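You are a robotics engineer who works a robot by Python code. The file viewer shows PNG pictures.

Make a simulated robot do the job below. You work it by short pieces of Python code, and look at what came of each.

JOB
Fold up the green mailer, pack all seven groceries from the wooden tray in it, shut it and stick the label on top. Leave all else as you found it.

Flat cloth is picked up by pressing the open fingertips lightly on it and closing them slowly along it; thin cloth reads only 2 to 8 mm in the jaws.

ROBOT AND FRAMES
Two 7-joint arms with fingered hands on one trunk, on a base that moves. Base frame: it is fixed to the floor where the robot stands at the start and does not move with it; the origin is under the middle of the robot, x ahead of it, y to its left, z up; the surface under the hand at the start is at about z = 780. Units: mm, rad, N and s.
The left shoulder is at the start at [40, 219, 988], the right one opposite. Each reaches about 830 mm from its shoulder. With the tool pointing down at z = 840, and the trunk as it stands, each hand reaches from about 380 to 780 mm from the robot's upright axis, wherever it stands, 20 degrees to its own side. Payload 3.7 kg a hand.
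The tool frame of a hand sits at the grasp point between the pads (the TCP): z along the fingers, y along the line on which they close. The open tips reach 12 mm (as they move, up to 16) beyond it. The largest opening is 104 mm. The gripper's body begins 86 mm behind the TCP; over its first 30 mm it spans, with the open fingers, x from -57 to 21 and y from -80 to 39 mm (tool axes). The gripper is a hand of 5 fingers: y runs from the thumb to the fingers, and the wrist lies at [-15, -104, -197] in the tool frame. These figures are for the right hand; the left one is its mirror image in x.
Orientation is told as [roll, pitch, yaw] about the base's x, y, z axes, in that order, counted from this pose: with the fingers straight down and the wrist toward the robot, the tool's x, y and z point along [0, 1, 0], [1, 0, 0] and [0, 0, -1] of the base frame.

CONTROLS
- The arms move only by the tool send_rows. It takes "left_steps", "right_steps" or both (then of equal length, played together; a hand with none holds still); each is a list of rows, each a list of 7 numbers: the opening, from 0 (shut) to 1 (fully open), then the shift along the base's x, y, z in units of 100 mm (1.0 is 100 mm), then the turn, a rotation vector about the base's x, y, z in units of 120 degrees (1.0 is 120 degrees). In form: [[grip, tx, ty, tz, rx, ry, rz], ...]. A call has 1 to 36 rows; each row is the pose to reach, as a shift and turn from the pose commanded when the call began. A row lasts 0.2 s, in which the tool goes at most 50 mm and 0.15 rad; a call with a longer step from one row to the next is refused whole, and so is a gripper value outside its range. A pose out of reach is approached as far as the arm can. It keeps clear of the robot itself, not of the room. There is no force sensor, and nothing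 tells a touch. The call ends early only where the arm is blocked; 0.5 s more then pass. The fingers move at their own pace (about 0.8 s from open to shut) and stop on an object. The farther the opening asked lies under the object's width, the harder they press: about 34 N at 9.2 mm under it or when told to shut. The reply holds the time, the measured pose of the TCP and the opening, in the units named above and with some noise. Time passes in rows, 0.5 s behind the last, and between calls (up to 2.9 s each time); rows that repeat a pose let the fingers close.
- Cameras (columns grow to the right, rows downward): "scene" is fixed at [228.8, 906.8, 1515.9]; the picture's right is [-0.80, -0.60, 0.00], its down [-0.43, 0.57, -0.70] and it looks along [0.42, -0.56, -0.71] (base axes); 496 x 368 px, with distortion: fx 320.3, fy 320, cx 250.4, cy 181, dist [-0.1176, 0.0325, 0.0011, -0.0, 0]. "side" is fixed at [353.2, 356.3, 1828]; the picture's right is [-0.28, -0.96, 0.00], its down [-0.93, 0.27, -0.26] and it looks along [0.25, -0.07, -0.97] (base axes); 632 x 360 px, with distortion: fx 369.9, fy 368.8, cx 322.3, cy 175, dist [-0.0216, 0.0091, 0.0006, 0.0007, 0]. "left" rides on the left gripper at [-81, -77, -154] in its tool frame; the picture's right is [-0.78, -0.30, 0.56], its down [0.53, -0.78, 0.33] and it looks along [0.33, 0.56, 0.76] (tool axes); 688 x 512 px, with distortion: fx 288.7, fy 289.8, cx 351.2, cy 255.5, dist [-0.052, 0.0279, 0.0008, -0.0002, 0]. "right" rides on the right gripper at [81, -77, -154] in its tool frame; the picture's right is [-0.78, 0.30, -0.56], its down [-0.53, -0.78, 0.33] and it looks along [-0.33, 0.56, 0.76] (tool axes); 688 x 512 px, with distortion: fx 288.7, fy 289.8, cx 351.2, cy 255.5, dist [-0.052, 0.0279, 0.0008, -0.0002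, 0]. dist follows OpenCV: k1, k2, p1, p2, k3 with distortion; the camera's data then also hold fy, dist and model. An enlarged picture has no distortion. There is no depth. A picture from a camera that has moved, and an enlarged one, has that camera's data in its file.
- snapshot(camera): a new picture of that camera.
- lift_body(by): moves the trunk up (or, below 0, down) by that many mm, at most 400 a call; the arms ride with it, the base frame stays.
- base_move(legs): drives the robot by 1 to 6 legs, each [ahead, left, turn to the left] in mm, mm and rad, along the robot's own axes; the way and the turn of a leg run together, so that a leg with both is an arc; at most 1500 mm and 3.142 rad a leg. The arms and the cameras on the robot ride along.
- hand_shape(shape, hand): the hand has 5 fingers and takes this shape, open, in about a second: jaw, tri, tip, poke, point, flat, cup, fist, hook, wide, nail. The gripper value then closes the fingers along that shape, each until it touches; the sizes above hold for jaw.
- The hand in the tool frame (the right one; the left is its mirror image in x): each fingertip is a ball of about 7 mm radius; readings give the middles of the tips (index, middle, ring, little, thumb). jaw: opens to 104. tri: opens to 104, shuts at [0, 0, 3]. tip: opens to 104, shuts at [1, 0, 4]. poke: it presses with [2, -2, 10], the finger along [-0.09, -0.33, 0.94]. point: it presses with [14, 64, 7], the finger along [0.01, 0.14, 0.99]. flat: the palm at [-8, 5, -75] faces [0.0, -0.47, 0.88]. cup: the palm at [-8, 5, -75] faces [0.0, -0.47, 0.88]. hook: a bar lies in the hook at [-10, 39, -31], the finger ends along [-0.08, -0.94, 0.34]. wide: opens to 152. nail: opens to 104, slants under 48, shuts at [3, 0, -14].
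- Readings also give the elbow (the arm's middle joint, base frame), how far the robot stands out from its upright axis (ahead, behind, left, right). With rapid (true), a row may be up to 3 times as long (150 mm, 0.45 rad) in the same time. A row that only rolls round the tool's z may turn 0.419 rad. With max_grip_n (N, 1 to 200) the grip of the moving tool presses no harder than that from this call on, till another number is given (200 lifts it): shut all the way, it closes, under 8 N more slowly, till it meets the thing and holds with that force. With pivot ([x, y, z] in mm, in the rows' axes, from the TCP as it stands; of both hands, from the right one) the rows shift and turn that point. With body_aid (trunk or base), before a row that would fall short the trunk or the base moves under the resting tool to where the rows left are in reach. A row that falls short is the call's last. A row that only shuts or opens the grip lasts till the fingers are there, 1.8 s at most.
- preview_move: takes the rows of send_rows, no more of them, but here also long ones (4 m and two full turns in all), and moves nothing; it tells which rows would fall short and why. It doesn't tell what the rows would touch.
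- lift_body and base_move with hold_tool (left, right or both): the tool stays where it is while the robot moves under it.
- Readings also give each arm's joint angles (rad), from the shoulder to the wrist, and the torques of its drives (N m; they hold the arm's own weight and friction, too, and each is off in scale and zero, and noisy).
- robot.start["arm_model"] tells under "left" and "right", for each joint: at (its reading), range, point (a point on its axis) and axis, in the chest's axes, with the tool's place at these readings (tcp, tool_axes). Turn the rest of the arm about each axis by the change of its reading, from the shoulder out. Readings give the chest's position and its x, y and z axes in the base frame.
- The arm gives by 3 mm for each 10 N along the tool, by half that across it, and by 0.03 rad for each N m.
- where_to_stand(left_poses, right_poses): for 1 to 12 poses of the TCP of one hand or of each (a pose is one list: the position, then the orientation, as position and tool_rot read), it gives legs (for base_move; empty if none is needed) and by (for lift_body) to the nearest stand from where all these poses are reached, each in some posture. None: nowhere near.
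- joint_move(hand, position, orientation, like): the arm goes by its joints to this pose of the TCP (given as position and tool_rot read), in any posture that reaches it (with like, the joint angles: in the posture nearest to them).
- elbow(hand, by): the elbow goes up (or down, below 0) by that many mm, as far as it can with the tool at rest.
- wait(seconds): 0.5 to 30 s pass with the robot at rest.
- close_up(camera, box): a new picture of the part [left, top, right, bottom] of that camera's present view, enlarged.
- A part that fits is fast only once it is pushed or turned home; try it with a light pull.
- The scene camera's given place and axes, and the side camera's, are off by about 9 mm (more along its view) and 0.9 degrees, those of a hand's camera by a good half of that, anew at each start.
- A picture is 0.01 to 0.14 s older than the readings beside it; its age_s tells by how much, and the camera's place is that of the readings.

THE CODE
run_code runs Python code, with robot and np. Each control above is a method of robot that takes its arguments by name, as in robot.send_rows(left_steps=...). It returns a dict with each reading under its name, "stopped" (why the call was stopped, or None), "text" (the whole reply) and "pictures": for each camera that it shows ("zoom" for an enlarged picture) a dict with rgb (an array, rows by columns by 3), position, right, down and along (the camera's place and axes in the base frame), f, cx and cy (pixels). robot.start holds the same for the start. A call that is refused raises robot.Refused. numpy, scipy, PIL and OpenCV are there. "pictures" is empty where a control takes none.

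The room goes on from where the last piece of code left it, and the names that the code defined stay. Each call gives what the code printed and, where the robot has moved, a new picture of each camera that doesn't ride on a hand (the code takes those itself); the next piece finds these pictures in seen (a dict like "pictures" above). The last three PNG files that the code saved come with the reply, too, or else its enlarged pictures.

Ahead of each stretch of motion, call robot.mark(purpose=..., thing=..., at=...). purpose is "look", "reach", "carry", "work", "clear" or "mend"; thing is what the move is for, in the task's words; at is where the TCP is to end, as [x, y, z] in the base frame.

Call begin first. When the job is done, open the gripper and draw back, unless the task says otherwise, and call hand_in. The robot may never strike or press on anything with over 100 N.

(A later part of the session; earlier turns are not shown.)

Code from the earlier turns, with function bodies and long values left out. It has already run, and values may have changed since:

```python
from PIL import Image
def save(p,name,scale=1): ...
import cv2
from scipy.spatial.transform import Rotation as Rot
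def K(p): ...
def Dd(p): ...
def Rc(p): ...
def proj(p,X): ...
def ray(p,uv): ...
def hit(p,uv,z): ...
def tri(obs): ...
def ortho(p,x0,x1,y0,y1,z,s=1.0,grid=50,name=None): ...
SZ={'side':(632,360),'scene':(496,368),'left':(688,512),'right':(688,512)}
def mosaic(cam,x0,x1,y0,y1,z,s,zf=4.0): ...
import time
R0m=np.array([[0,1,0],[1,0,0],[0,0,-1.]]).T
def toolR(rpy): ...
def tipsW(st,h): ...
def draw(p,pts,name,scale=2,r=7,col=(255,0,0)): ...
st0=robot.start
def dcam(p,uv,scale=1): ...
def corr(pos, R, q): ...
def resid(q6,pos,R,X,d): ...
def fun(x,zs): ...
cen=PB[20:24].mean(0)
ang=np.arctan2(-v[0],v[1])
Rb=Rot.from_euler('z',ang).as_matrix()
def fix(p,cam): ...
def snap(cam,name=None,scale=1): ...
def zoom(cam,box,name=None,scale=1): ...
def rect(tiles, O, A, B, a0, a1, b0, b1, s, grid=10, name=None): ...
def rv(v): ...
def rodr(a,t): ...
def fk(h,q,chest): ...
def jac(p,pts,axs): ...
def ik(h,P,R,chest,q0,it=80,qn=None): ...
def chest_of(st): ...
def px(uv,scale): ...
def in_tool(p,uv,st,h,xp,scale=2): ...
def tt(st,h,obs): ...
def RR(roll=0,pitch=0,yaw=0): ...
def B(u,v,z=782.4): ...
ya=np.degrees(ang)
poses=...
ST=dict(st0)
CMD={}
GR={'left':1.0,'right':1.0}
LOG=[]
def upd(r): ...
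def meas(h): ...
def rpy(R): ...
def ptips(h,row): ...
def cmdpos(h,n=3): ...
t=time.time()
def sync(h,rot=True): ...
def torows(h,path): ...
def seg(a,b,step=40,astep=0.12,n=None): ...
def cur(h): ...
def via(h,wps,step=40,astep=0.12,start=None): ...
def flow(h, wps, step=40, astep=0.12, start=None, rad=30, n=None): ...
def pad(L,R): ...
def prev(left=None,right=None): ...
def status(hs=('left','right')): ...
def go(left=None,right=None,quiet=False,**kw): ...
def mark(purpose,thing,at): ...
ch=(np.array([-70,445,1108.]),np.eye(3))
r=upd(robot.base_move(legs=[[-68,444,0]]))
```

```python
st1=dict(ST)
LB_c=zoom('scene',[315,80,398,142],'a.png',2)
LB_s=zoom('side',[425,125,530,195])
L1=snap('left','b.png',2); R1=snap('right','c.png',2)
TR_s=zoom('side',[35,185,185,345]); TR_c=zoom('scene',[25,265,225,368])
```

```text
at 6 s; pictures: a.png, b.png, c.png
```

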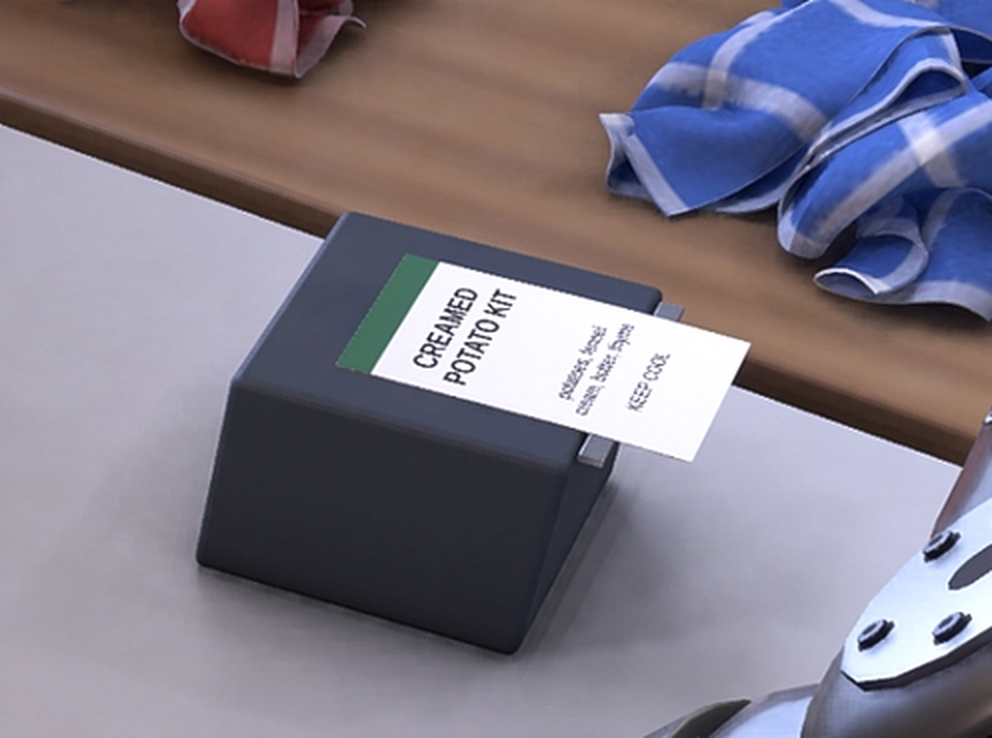

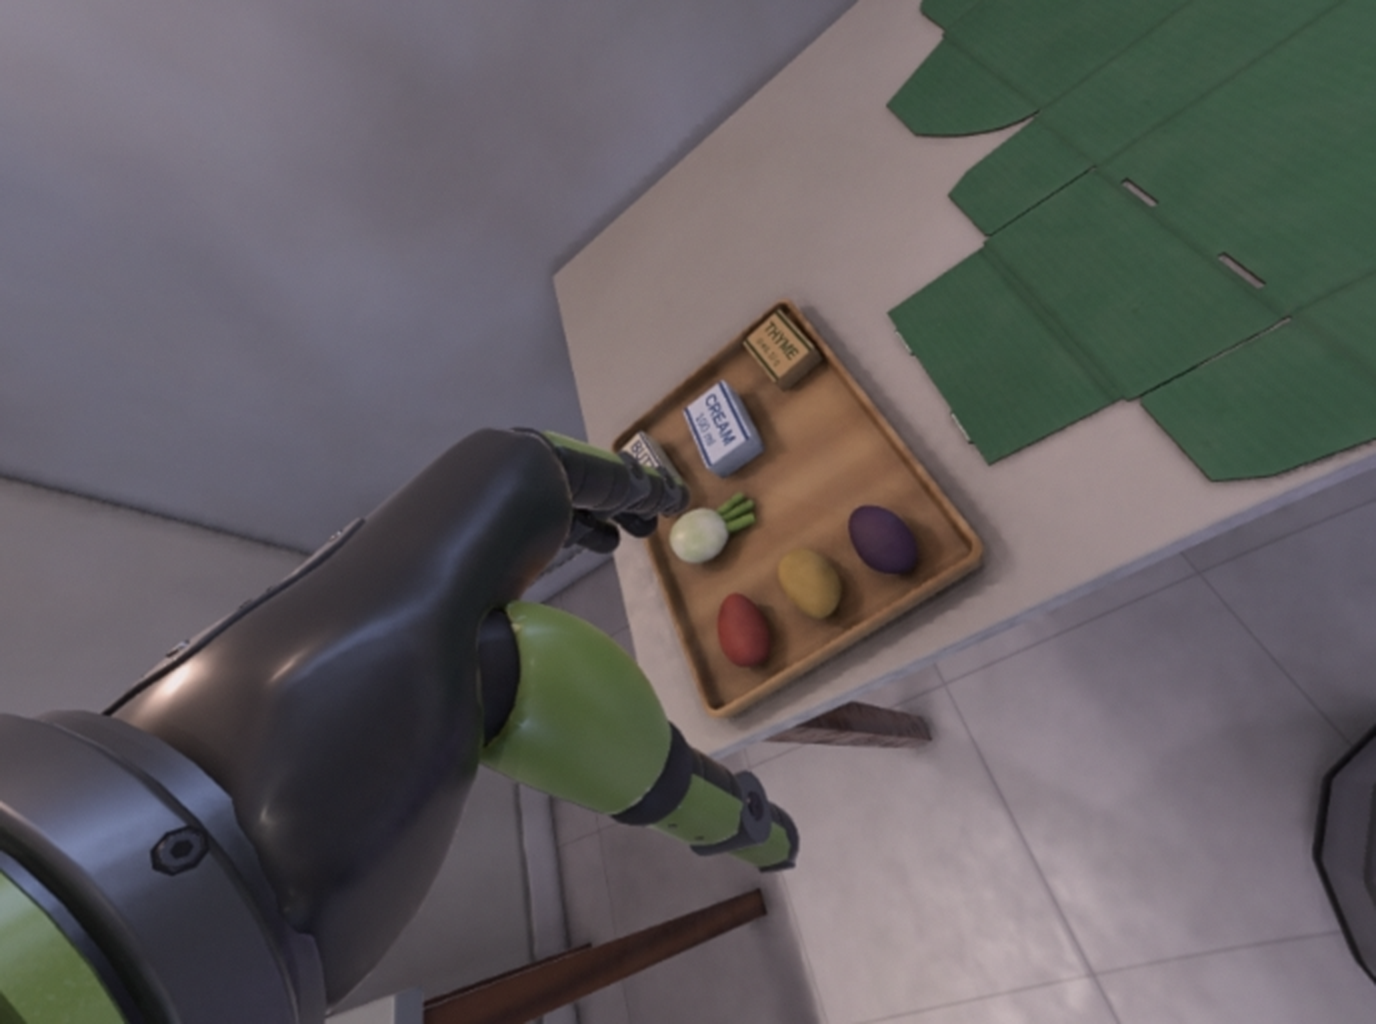

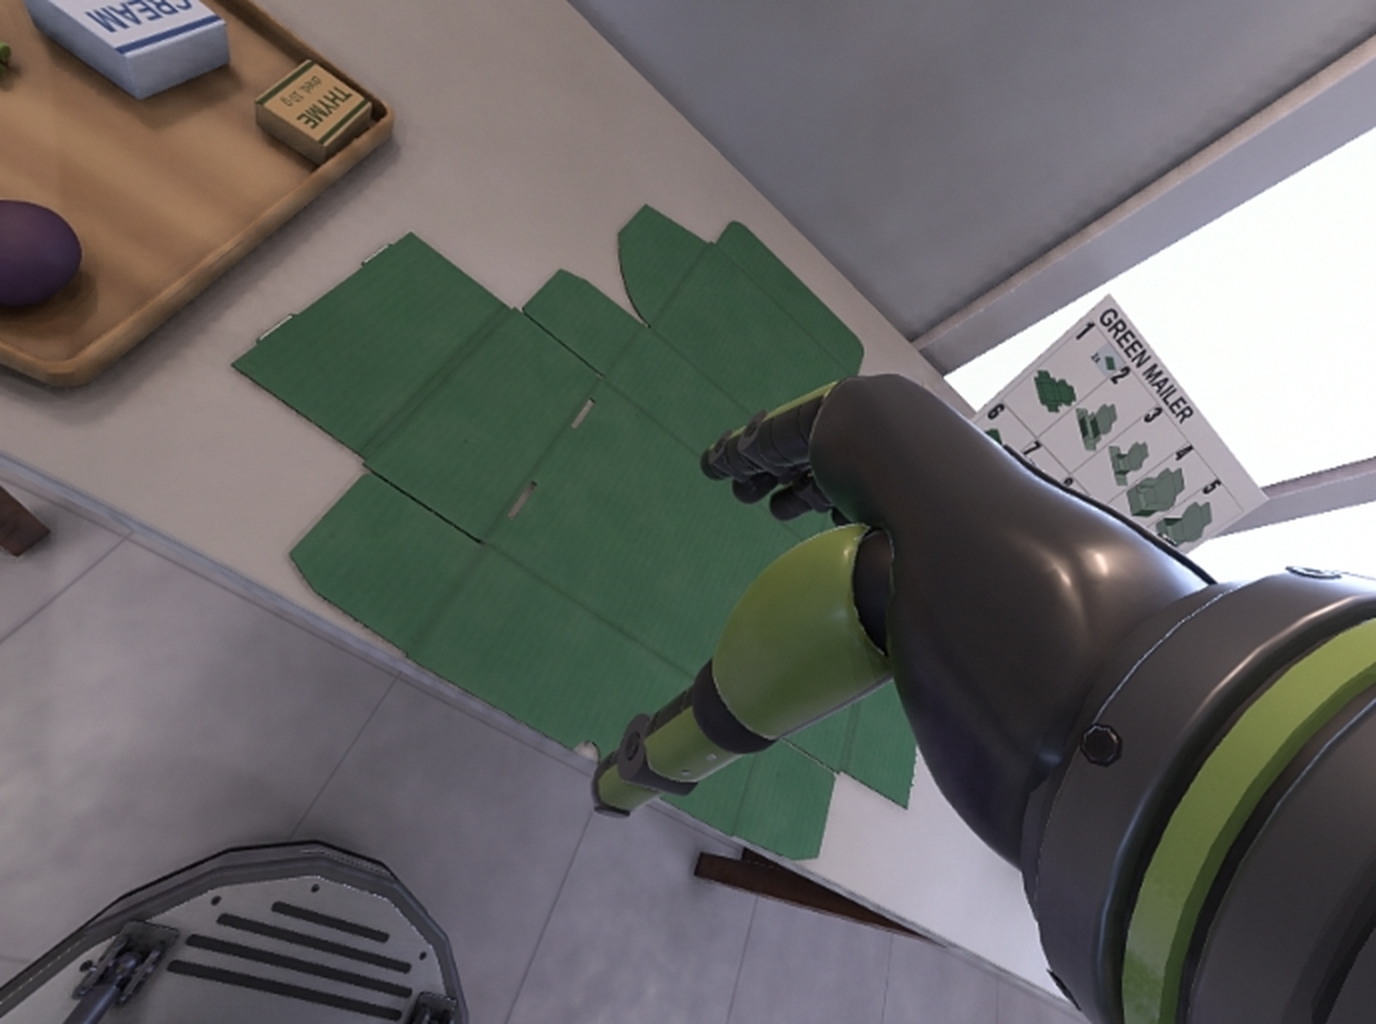

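```python
TL1=zoom('left',[295,140,505,370]); TR1=zoom('right',[0,0,210,200])
def mir(p): return [(u,-v) for u,v in p]
ear=[(100,139.7),(187,139.7),(183,207.3),(171.8,232.3),(104.5,232.3),(100,228)]
flap=[(192.5,131.5),(194,146),(200,160),(212,175),(228,188),(250,203),(272.3,216),(343,216),(373,133),(373,131.5)]
PAN={'floor':(None,None,None,[(-96.7,-143),(96.7,-143),(96.7,143),(-96.7,143)]),
'front':('floor',(-96.7,0),(0,1),[(-96.7,-139.7),(-189.5,-140.5),(-189.5,140.5),(-96.7,139.7)]),
'back':('floor',(96.7,0),(0,-1),[(96.7,-139.7),(190,-140.5),(190,140.5),(96.7,139.7)]),
'lid':('back',(190,0),(0,-1),[(190,-131.5),(380,-132.7),(380,132.7),(190,131.5)]),
'tuck':('lid',(380,0),(0,-1),[(380,-127),(438,-127),(453,-121),(460,-105),(460,105),(453,121),(438,127),(380,127)])}
for s,n in((1,'l'),(-1,'r')):
    m=(lambda p:p) if s>0 else mir
    PAN['eb'+n]=('back',(0,139.7*s),(s,0),m(ear)); PAN['ef'+n]=('front',(0,139.7*s),(s,0),m([(-u,v) for u,v in ear]))
    PAN['fl'+n]=('lid',(0,131.5*s),(s,0),m(flap))
    PAN['out'+n]=('floor',(0,143*s),(s,0),m([(-97.8,143),(97.8,143),(97.8,237),(-97.8,237)]))
    PAN['sp'+n]=('out'+n,(0,236*s),(s,0),m([(-94,236),(94,236),(94,243),(-94,243)]))
    PAN['in'+n]=('sp'+n,(0,243*s),(s,0),m([(-94,243),(94,243),(90.8,334),(69,334),(67,337),(35.5,337),(33.5,334),(-33.5,334),(-35.5,337),(-67,337),(-69,334),(-90.8,334)]))
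BOX=dict(x=cen[0],y=cen[1],yaw=np.degrees(ang),z=780.9)
def boxT(b=None):
    b=b or BOX; R=Rot.from_euler('xyz',[b.get('roll',0),b.get('pitch',0),b['yaw']],degrees=True).as_matrix(); return np.array([b['x'],b['y'],b['z']]),R
def panT(name,b=None):
    b=b or BOX
    if name=='floor': return boxT(b)
    par,pt,ax,_=PAN[name]; t,R=panT(par,b); Ri=rodr(np.array([*ax,0.]),np.radians(b.get(name,0))); p=np.array([*pt,0.])
    return t+R@(p-Ri@p),R@Ri
def pp(name,u,v,w=0,b=None):
    t,R=panT(name,b); return t+R@np.array([u,v,w],float)
def B(u,v,z,b=None):
    t,R=boxT(b); X=t+R@np.array([u,v,0.]); X[2]=z; return X
def toB(X,b=None):
    t,R=boxT(b); Y=(np.array(X)-t)@R; Y[...,2]=np.array(X)[...,2]; return Y
def RB(roll=0,pitch=0,yaw=0): return rv([0,0,np.radians(BOX['yaw'])])@RR(roll,pitch,yaw)
def overlay(p,name,scale=2,b=None,w=1.5,tips=True,only=None,extra=(),gain=1.0):
    im=np.array(Image.fromarray(p['rgb']).resize((int(p['rgb'].shape[1]*scale),int(p['rgb'].shape[0]*scale)),Image.LANCZOS))
    if gain!=1: im=np.clip(im*gain,0,255).astype('uint8')
    ov=im.copy()
    for n,(par,pt,ax,poly) in PAN.items():
        if only is not None and n not in only: continue
        X=np.array([pp(n,u,v,w,b) for u,v in poly+poly[:1]]); X=np.vstack([np.linspace(a,c,8) for a,c in zip(X[:-1],X[1:])])
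        q=(proj(p,X)+0.5)*scale-0.5
        for a,c in zip(q[:-1],q[1:]):
            if np.abs(np.r_[a,c]).max()<4000: cv2.line(ov,tuple((a*16).astype(int)),tuple((c*16).astype(int)),(255,230,0),1,cv2.LINE_AA,4)
    pts=list(extra)+(list(tipsW(ST,'left'))+list(tipsW(ST,'right')) if tips else [])
    for X in pts:
        q=(proj(p,X)[0]+0.5)*scale-0.5; dep=(X-p['position'])@Rc(p)[2]
        if dep>1 and np.abs(q).max()<4000: cv2.circle(ov,(int(round(q[0])),int(round(q[1]))),max(2,int(7*p['f']*scale/dep)),(255,0,0),1,cv2.LINE_AA)
    Image.fromarray(cv2.addWeighted(im,0.35,ov,0.65,0)).save(name)
overlay(L1,'a.png',2); overlay(R1,'b.png',2)
print(L1['position']-meas('left')[0],R1['position']-meas('right')[0])
```

```text
[-68.67825239 -84.90201727 157.48327336] [-80.93996869  75.62840886 157.38271575]
at 6 s; pictures: a.png, b.png
```

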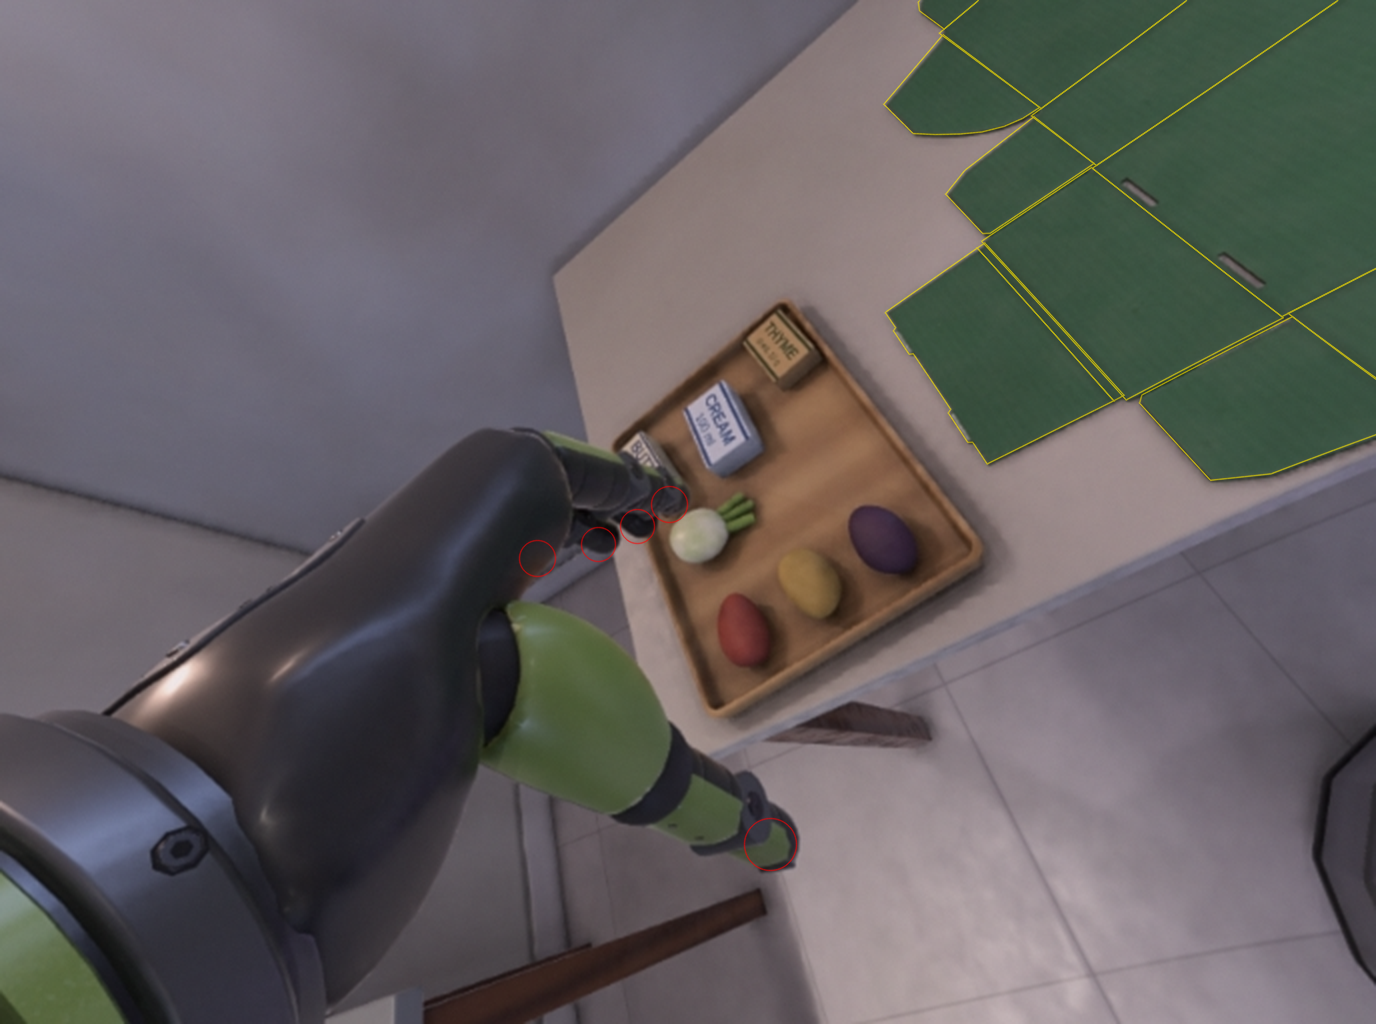

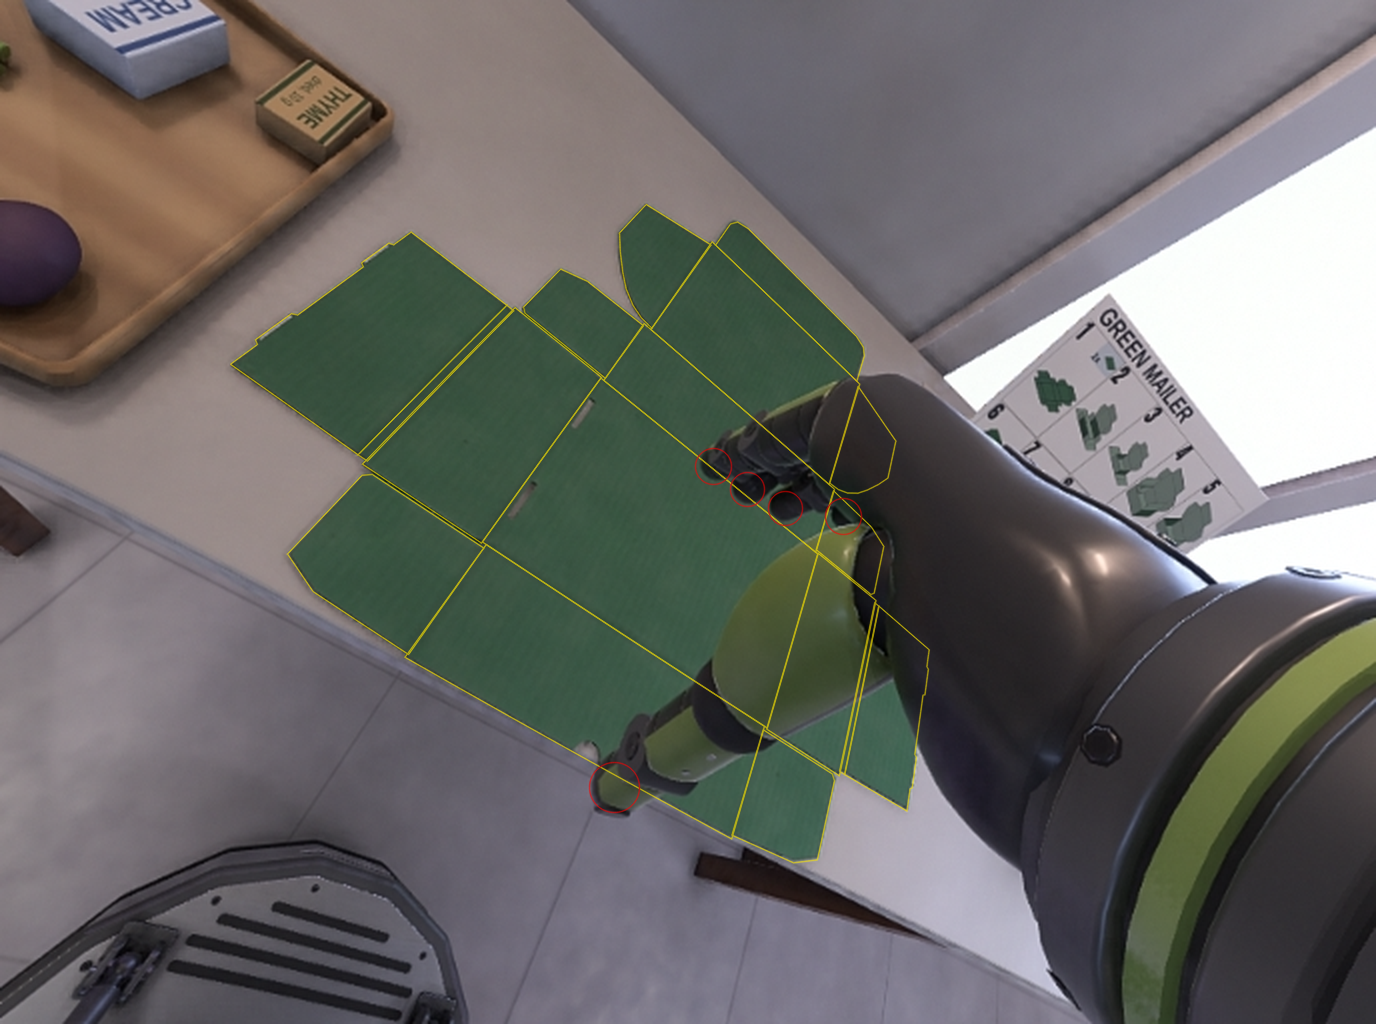

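```python
P=B(-185,-110,900); R=RB(0,0,10)
q,ep,er,pts=ik('right',P,R,chest_of(ST),[1.1,0.7,-1.4,2.2,0.5,-1.6,1.4],150); print(q.round(2),ep,er,pts[3].round(0))
mark('reach','front wall of the mailer',P)
r=upd(robot.joint_move(hand='right',position=list(map(float,P)),orientation=list(map(float,rpy(R))),like=list(map(float,q))))
CMD['right']=(P,R); print(cmdpos('right'),P)
r=upd(robot.hand_shape(shape='nail',hand='right')); print(r['text']); status()
```

```text
[ 1.52  0.85 -1.56  2.37  0.89 -1.48  1.44] 0.006608032270904137 1.5438713373152583e-05 [ 196.   -0. 1096.]
[333.79239727 317.64840366 900.06374115] [333.81967199 317.60806871 900.        ]
time: 11.6
left_position: [326.0, 886.1, 1060.3]
left_tool_rot: [-0.002, 0.002, -0.003]
left_grip_width: 103.4
left_shape: jaw
left_fingertips: [[-5.5, 58.0, 3.2], [11.6, 59.3, 4.2], [28.5, 60.0, 0.0], [43.6, 56.7, -18.9], [-0.5, -58.9, 2.1]]
left_joint angles: [0.394, 1.407, 0.284, 1.95, 1.435, -1.658, 0.33]
left_joint torques: [6.19, 10.31, 6.36, 0.41, -0.26, 0.71, -0.01]
left_elbow: [8.5, 974.9, 1069.9]
right_position: [334.1, 317.6, 899.3]
right_tool_rot: [-0.003, -0.001, 0.109]
right_grip_width: 98.6
right_shape: nail
right_fingertips: [[0.0, 58.0, 3.1], [-8.4, -2.9, -43.9], [-25.3, -8.5, -49.8], [-37.5, -10.2, -56.6], [-0.1, -59.2, 2.1]]
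right_joint angles: [1.475, 0.848, -1.501, 2.37, 0.887, -1.506, 1.412]
right_joint torques: [11.58, -0.04, 5.36, 0.42, -0.8, -0.02, 0.08]
right_elbow: [195.1, -2.3, 1087.0]
trunk travel left (down, up): [-344.0, 127.0]
robot x, y, heading: [-67.9, 441.9, -0.002]
stands out: [469.0, 378.0, 600.0, 507.0]
chest position: [-65.3, 446.0, 1105.9]
chest axes: [[1.0, -0.0032, -0.0008], [0.0032, 1.0, -0.0011], [0.0008, 0.0011, 1.0]]
left meas [ 326.   886.1 1060.3] meas-cmd [ 0.1  1.  -1.1] rot err [ 0.003 -0.    -0.002] w 103.4 q [ 0.39  1.41  0.28  1.95  1.44 -1.66  0.33] elbow [8.5, 974.9, 1069.9]
right meas [334.1 317.6 899.3] meas-cmd [ 0.3 -0.  -0.7] rot err [-0.003 -0.001 -0.002] w 98.6 q [ 1.48  0.85 -1.5   2.37  0.89 -1.51  1.41] elbow [195.1, -2.3, 1087.0]
at 12 s; pictures: scene, side
```

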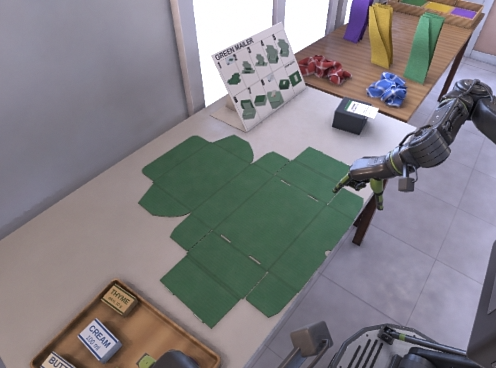

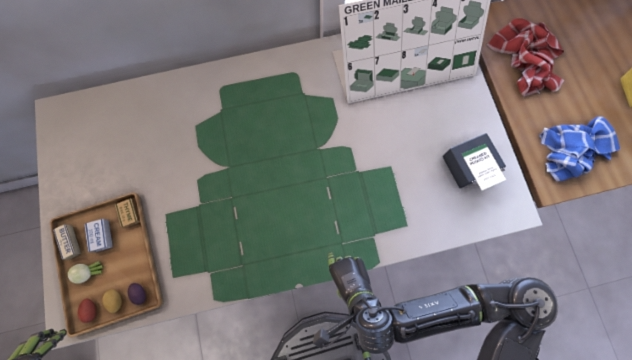

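```python
PL=B(50,80,812); PR=B(-190,-105,850)
pl=flow('left',[(PL,RB(0,0,0),1.0)],step=45)
pr=flow('right',[(PR,RB(0,-20,10),0.44)],n=len(pl))
if prev(pl,pr):
    mark('reach','floor and front wall of the mailer',PL); go(pl,pr)
    print(ST['right_fingertips'])
    def zoomat(cam,X,r,name=None,scale=2):
        p=snap(cam); uv=proj(p,X)[0]; dep=(np.array(X)-p['position'])@Rc(p)[2]; W,H=SZ[cam]; hh=max(r*p['f']/dep,H/12); hw=hh*W/H
        hh=min(hh,H/2); hw=min(hw,W/2); u=np.clip(uv[0],hw,W-hw); v=np.clip(uv[1],hh,H-hh)
        return zoom(cam,[u-hw,v-hh,u+hw,v+hh],name,scale)
    N1=zoomat('scene',PR,50,'a.png'); N2=zoomat('right',PR,45,'b.png'); N3=zoomat('left',PR+[0,0,20],60,'c.png'); stN=dict(ST)
```

```text
every row is in reach
left joints allow a turn about the tool's z of: [1.222, -1.047]|right joints allow a turn about the tool's z of: [0.524, -1.396]
left meas [579.3 492.7 811.5] meas-cmd [-1.1  0.4 -0.5] rot err [ 0.004 -0.     0.001] w 103.6 q [ 1.04  0.16 -0.92  1.16  0.45 -1.3   0.69] elbow [252.0, 697.5, 957.8]
right meas [329.6 322.  849.9] meas-cmd [ 0.5 -0.9 -0.1] rot err [-0.002  0.004 -0.   ] w 45.1 q [ 1.23  0.85 -1.73  2.51  0.11 -1.54  1.62] elbow [178.9, -3.0, 1029.6]
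[[1.5, 30.6, -13.9], [-9.1, -3.9, -46.0], [-25.4, -6.6, -55.2], [-36.2, -8.5, -62.0], [0.8, -30.9, -15.2]]
at 15 s; pictures: scene, side, a.png, b.png, c.png
```

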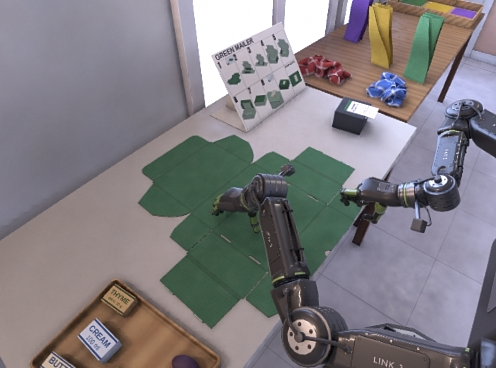

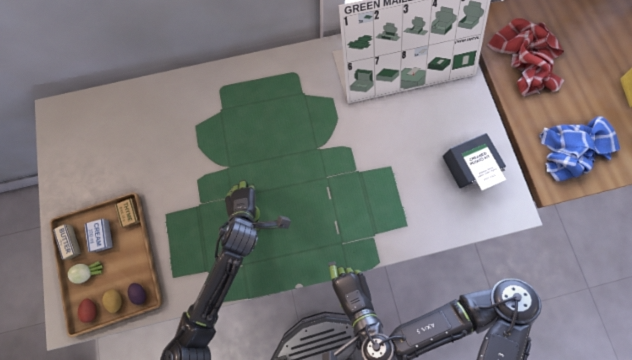

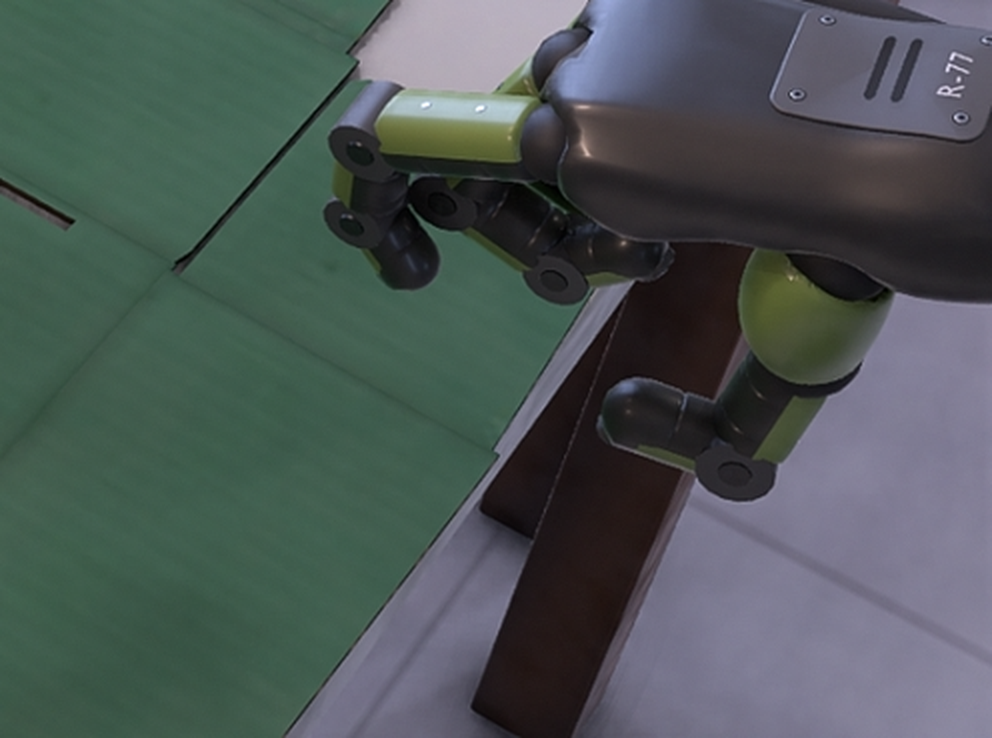

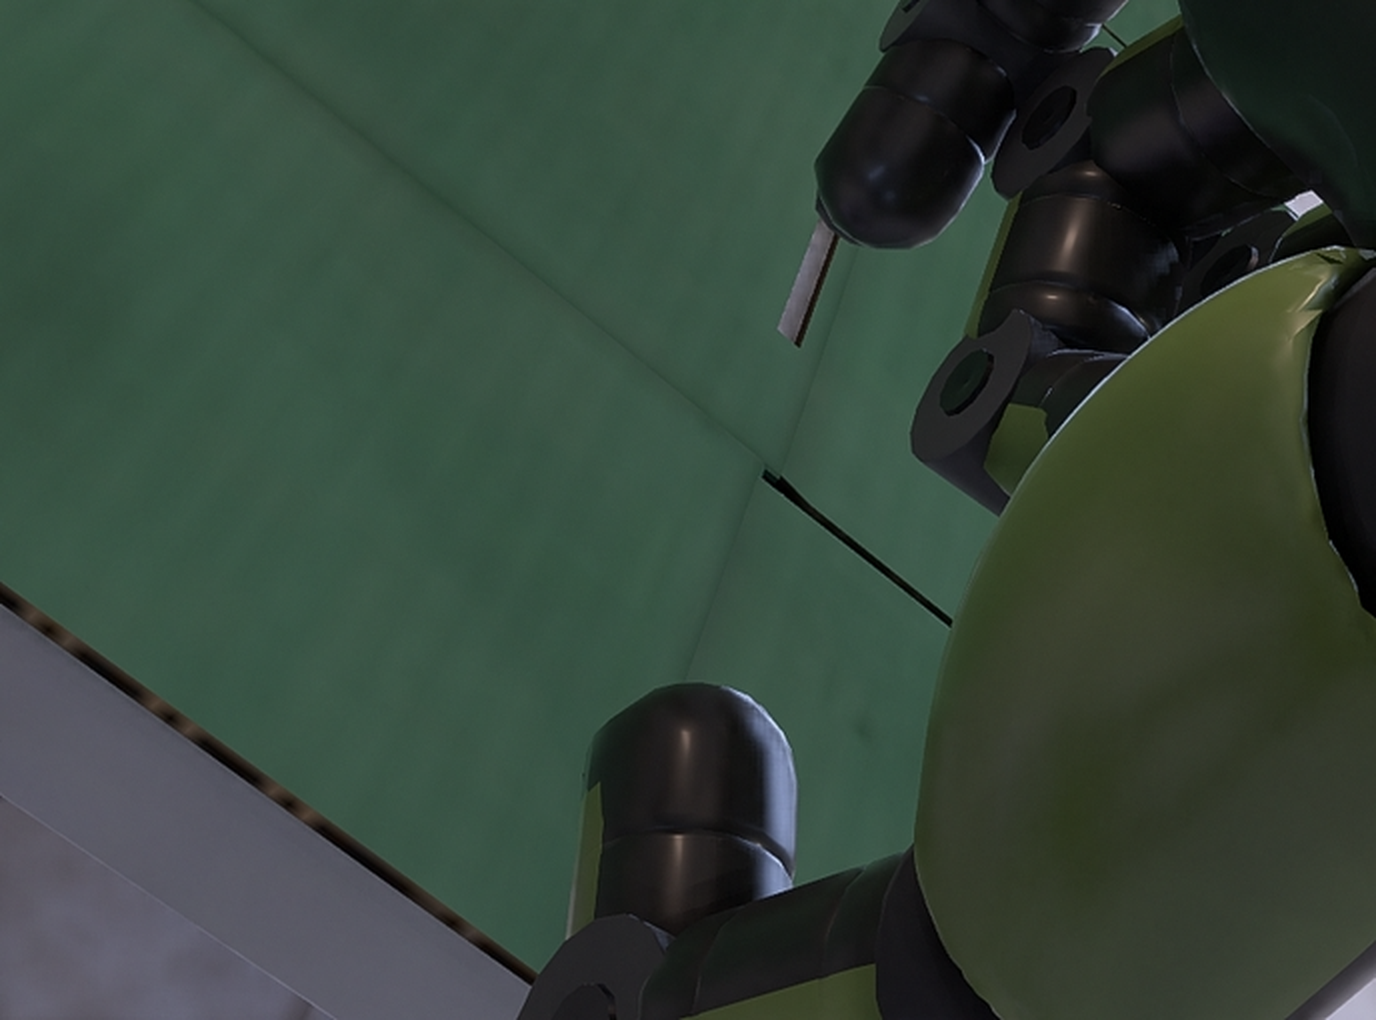

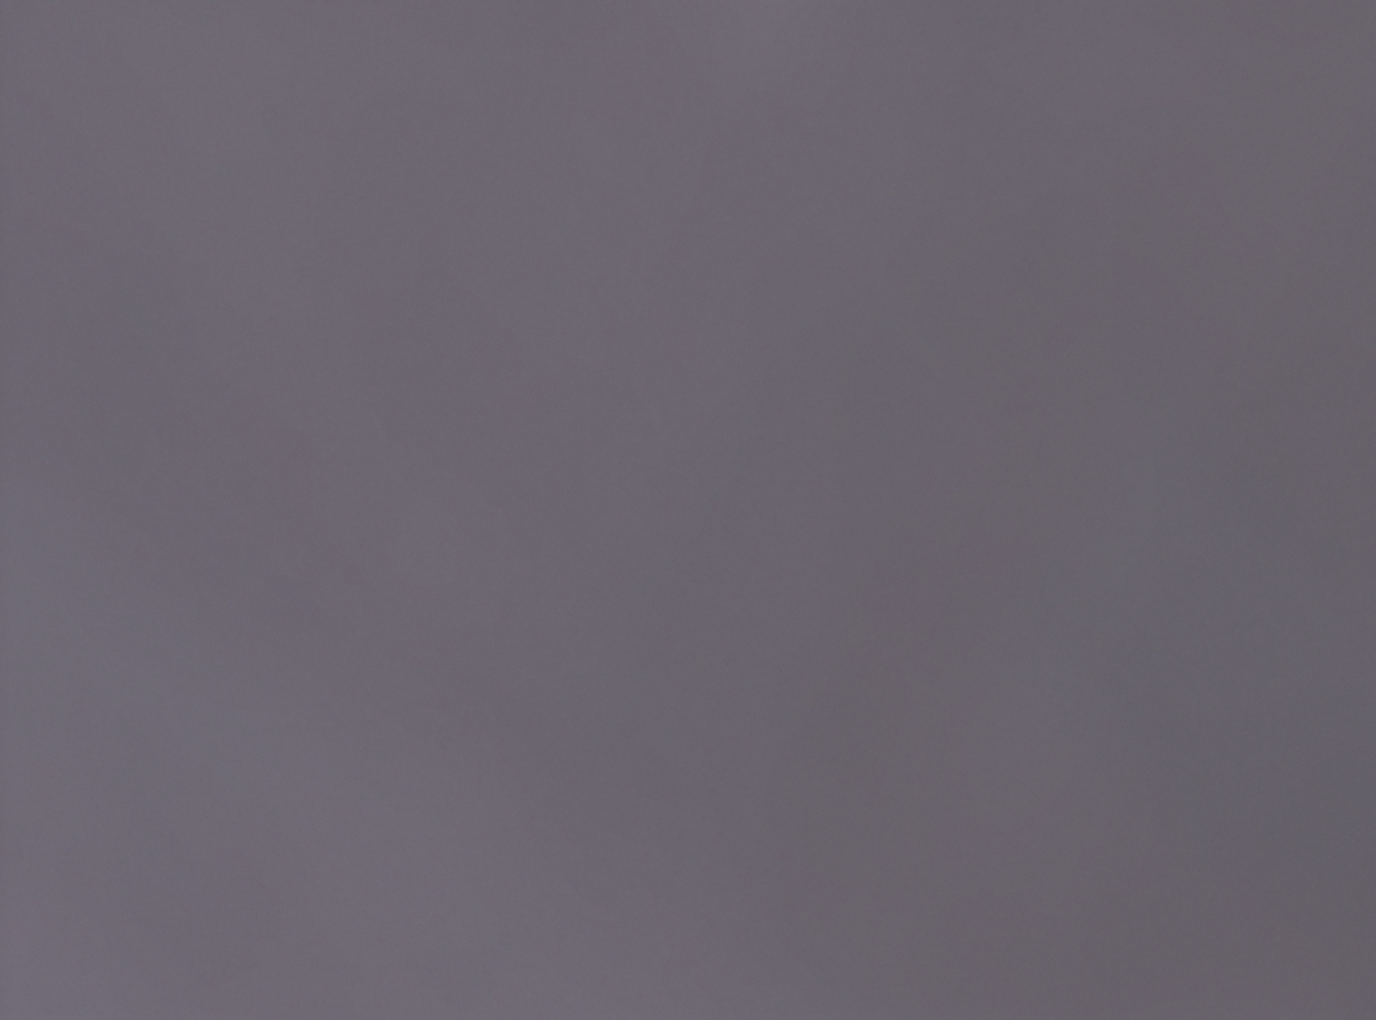

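```python
print('thumb IP',in_tool(N1,(735,474),stN,'right',10),'tip',in_tool(N1,(635,410),stN,'right',0.8),'MCP',in_tool(N1,(800,370),stN,'right',0),'base',in_tool(N1,(830,280),stN,'right',0))
print('idx DIP',in_tool(N1,(348,224),stN,'right',11),'PIP',in_tool(N1,(357,153),stN,'right',14),'tip',in_tool(N1,(408,260),stN,'right',1.5),'MCP',in_tool(N1,(550,142),stN,'right',10))
print('mid DIP',in_tool(N1,(555,280),stN,'right',0),'PIP',in_tool(N1,(440,203),stN,'right',0))
tp=tipsW(stN,'right'); Rt=toolR(stN['right_tool_rot']); Pt=np.array(stN['right_position'])
zs=[zoomat('scene',tp[4],10,None),zoomat('scene',tp[0],10,None)]
rect(zs,Pt+Rt[:,0]*1,-Rt[:,2],Rt[:,1],-10,50,-75,65,10,10,'a.png')
a=zoomat('right',tp[0],10,'b.png',1.5); a=zoomat('side',tp[0],10,'c.png',2)
```

```text
thumb IP [ 10. -50. -26.] tip [  1. -28. -15.] MCP [  0. -44. -53.] base [  0. -33. -80.]
idx DIP [ 11.  48. -24.] PIP [ 14.  59. -47.] tip [  2.  31. -15.] MCP [ 10.  31. -78.]
mid DIP [  0.   5. -34.] PIP [  0.  35. -34.]
at 15 s; pictures: a.png, b.png, c.png
```

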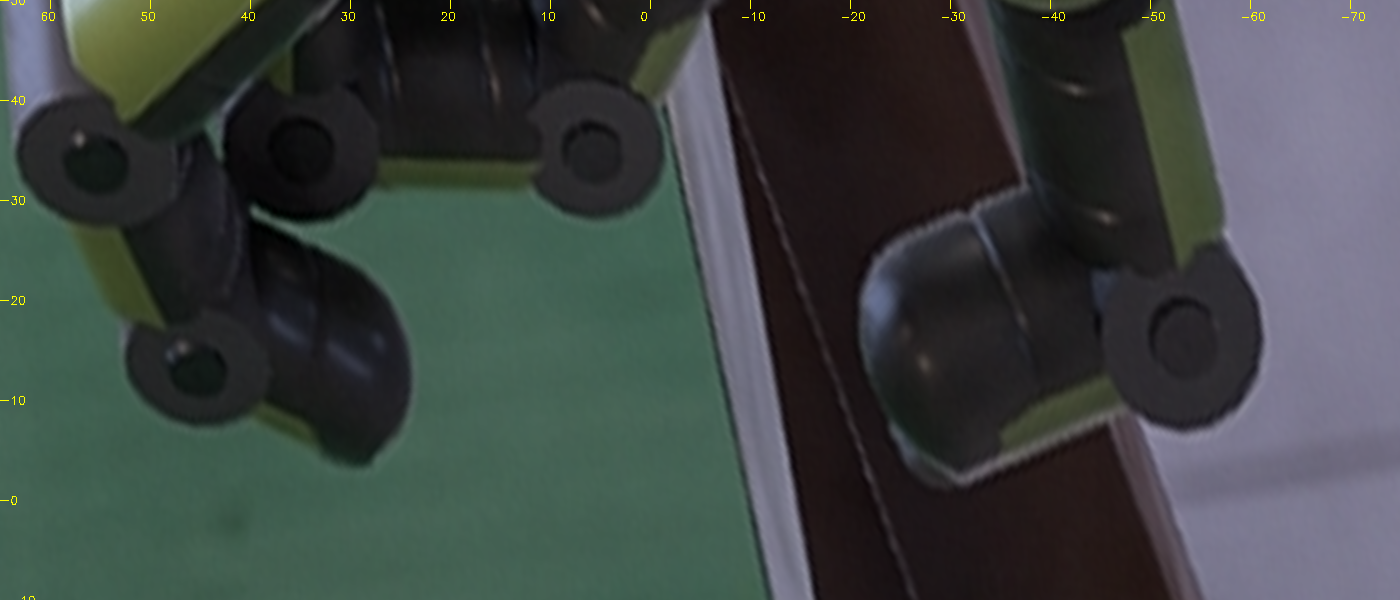

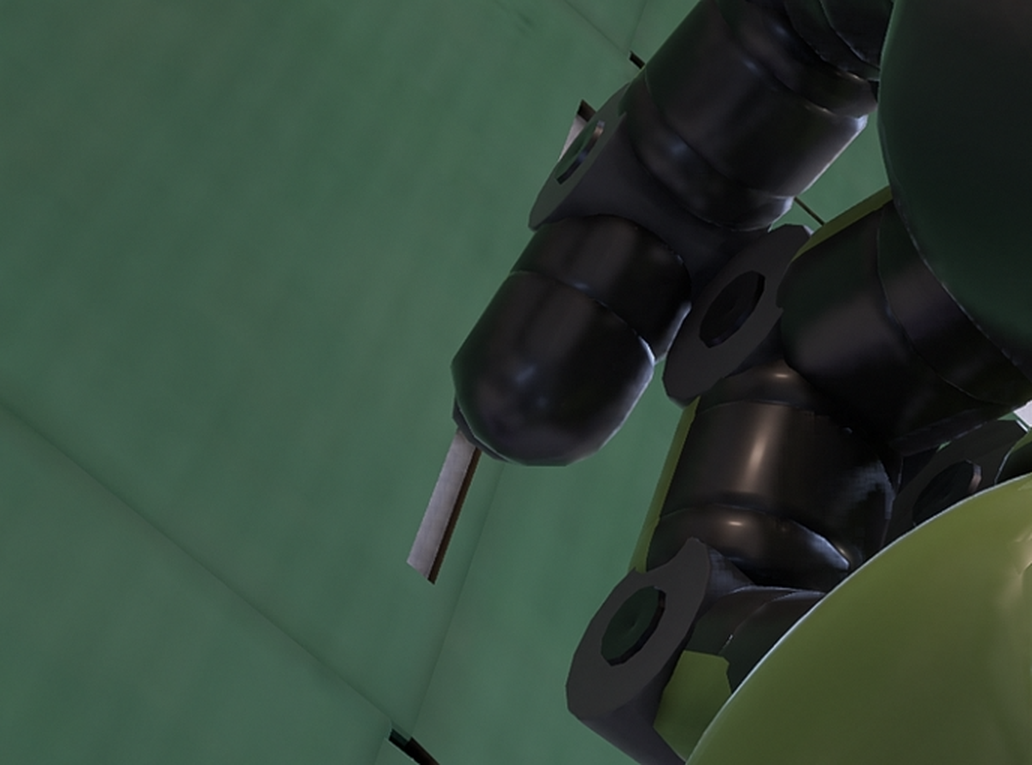

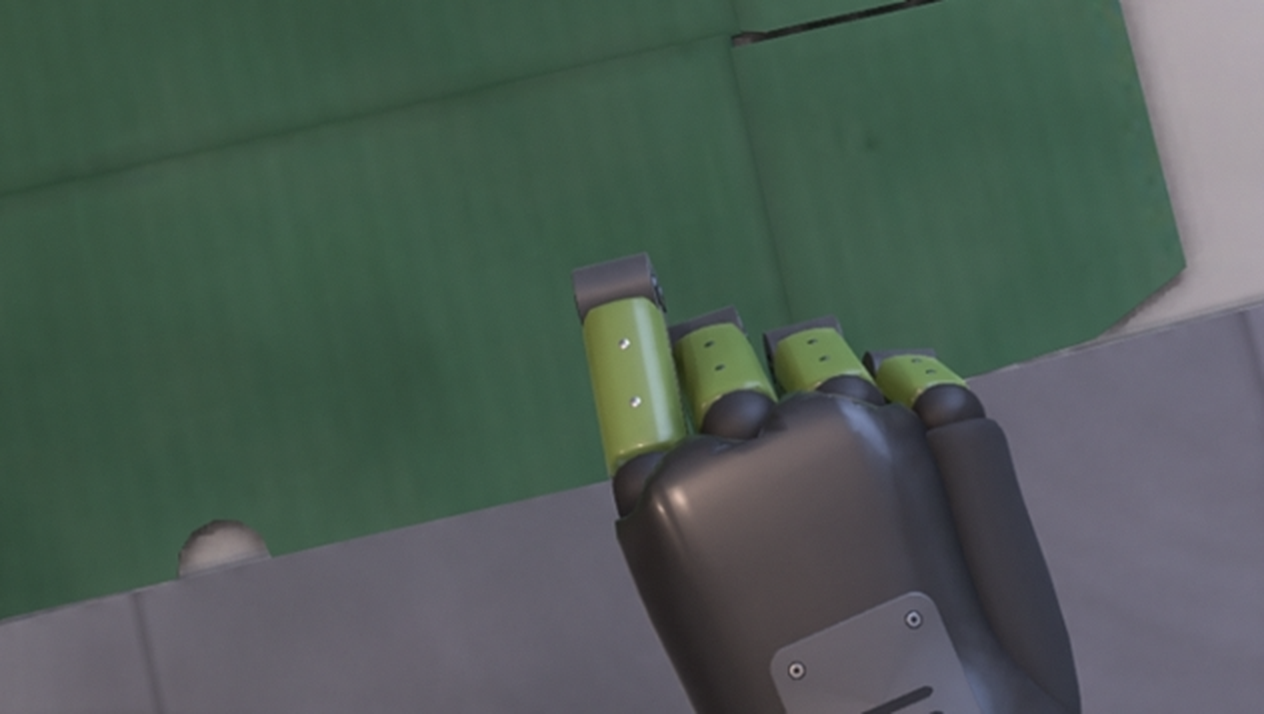

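```python
TH={'right':np.array([0.8,-30.9,-15.2]),'left':np.array([-0.8,-30.9,-15.2])}
def attip(X,R,tip,g): return (np.array(X,float)-R@tip,R,g)
R=RB(0,-22,10)
w1=attip(B(-205,-105,800),R,TH['right'],0.44); w2=attip(B(-205,-105,769.5),R,TH['right'],0.44)
pr=flow('right',[w1,w2],step=20,rad=15)
pl=via('left',[(B(50,80,796),RB(),1.0,8),(B(50,80,790),RB(),1.0,2)])
print(len(pr),len(pl))
if prev(pl,pr):
    t0=np.array(ST['left_joint torques'])
    mark('reach','floor and front wall of the mailer',w2[0]); go(pl,pr)
    print(ST['left_fingertips'],ST['left_joint torques'],t0, toB(tipsW(ST,'right')).round(1),toB(tipsW(ST,'left')).round(1))
    overlay(zoomat('right',w2[0],70),'a.png',1.5); overlay(zoomat('left',CMD['left'][0],90),'b.png',1.5)
```

```text
6 5
every row is in reach
left joints allow a turn about the tool's z of: [1.222, -1.047]|right joints allow a turn about the tool's z of: [0.873, -1.396]
left meas [580.7 492.6 794.1] meas-cmd [0.3 0.3 4.1] rot err [ 0.004 -0.011  0.003] w 103.0 q [ 1.01  0.15 -0.92  1.13  0.42 -1.24  0.7 ] elbow [243.0, 694.8, 950.8]
right meas [349.2 327.9 767.3] meas-cmd [0.8 1.  0.3] rot err [ 0.001  0.002 -0.001] w 45.1 q [ 1.06  0.8  -1.84  2.27 -0.18 -1.39  1.72] elbow [174.5, 8.8, 988.3]
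[[-5.5, 58.0, 3.2], [11.0, 57.8, 4.0], [28.5, 60.0, 0.0], [43.6, 56.7, -18.9], [-0.5, -58.9, 2.1]] [13.39, -0.82, 3.73, 3.2, -0.19, 0.24, 0.06] [16.15 -1.12  5.19  4.24 -0.48  0.46  0.09] [[-147.7  -93.3  791.6]
 [-189.2 -111.3  808.5]
 [-192.2 -128.4  816. ]
 [-194.6 -139.8  821.6]
 [-204.3 -103.9  769.9]] [[108.3  75.  791.5]
 [108.   91.5 790.8]
 [110.2 109.  794.9]
 [106.6 124.  813.8]
 [ -8.6  79.7 791.3]]
at 17 s; pictures: scene, side, a.png, b.png
```

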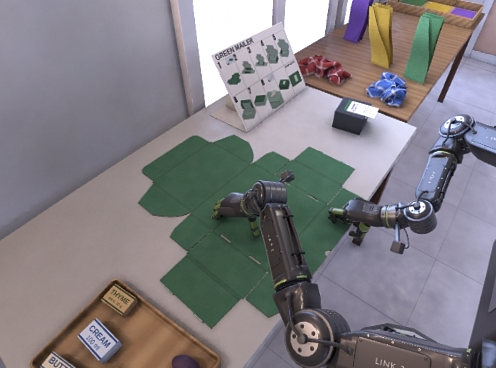

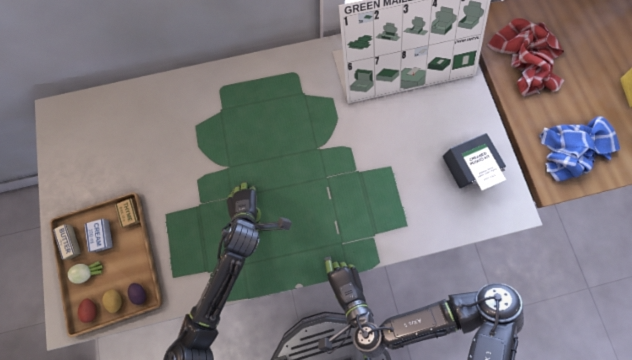

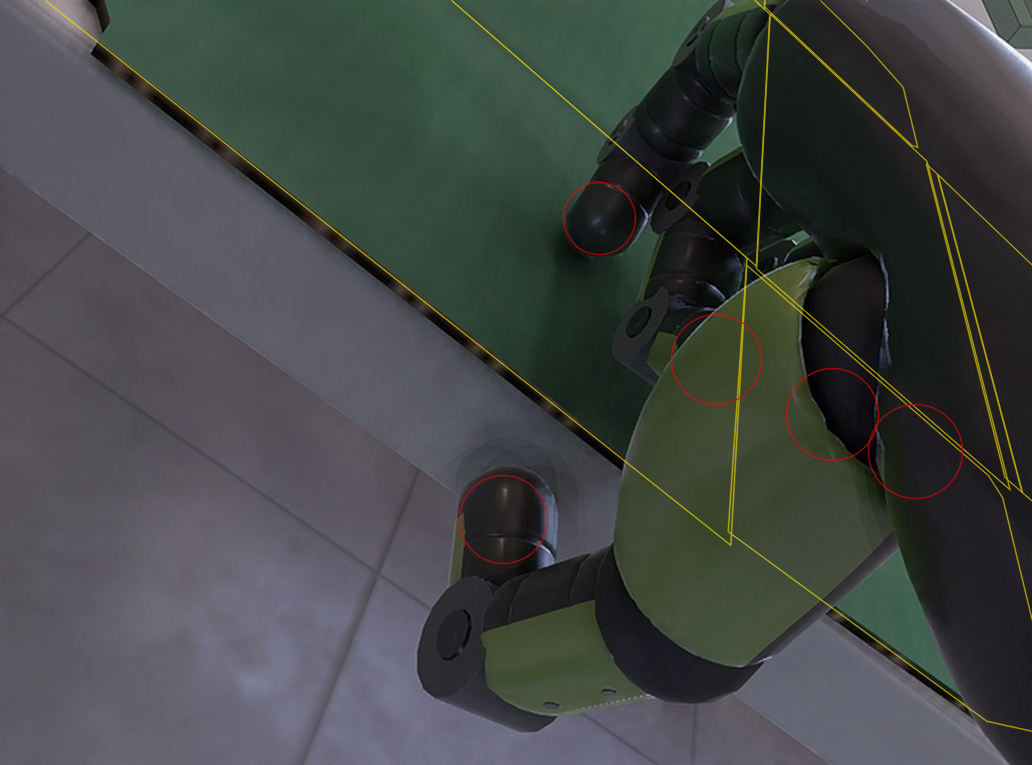

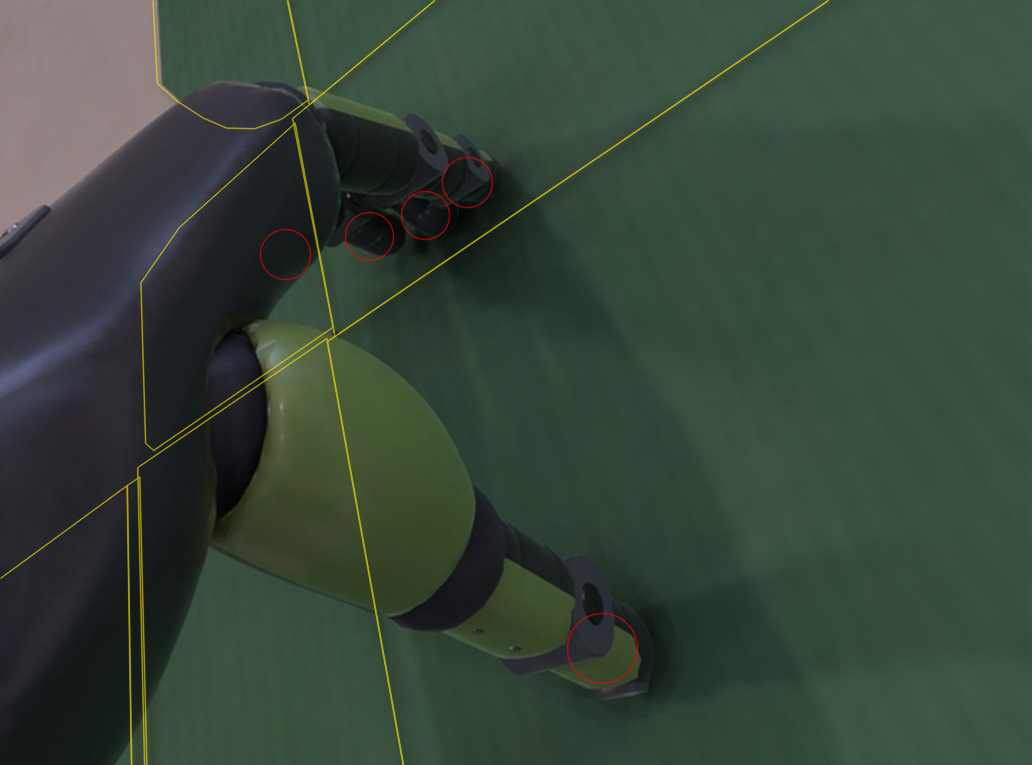

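```python
P=B(26,80,789.5); pl=flow('left',[(P,RB(),1.0)],step=7)
mark('work','mailer: slide its front wall over the table edge',P); go(pl)
print(ST['left_fingertips'],ST['right_fingertips'])
Zs=zoom('side',[150,60,420,320]); overlay(Zs,'a.png',2)
overlay(zoomat('right',CMD['right'][0],70),'b.png',1.5)
```

```text
left joints allow a turn about the tool's z of: [1.396, -1.222]
left meas [558.  494.5 792.8] meas-cmd [1.5 0.7 3.3] rot err [ 0.002 -0.011  0.003] w 102.1 q [ 0.96  0.2  -0.92  1.28  0.4  -1.3   0.74] elbow [238.4, 709.3, 937.4]
[[-5.5, 58.0, 3.2], [11.0, 61.1, 2.5], [28.5, 60.0, 0.0], [43.6, 56.7, -18.9], [0.2, -59.8, 1.4]] [[1.5, 30.6, -13.9], [-9.1, -3.9, -46.0], [-25.4, -6.6, -55.2], [-36.2, -8.5, -62.0], [0.8, -30.9, -15.2]]
at 19 s; pictures: scene, side, a.png, b.png
```

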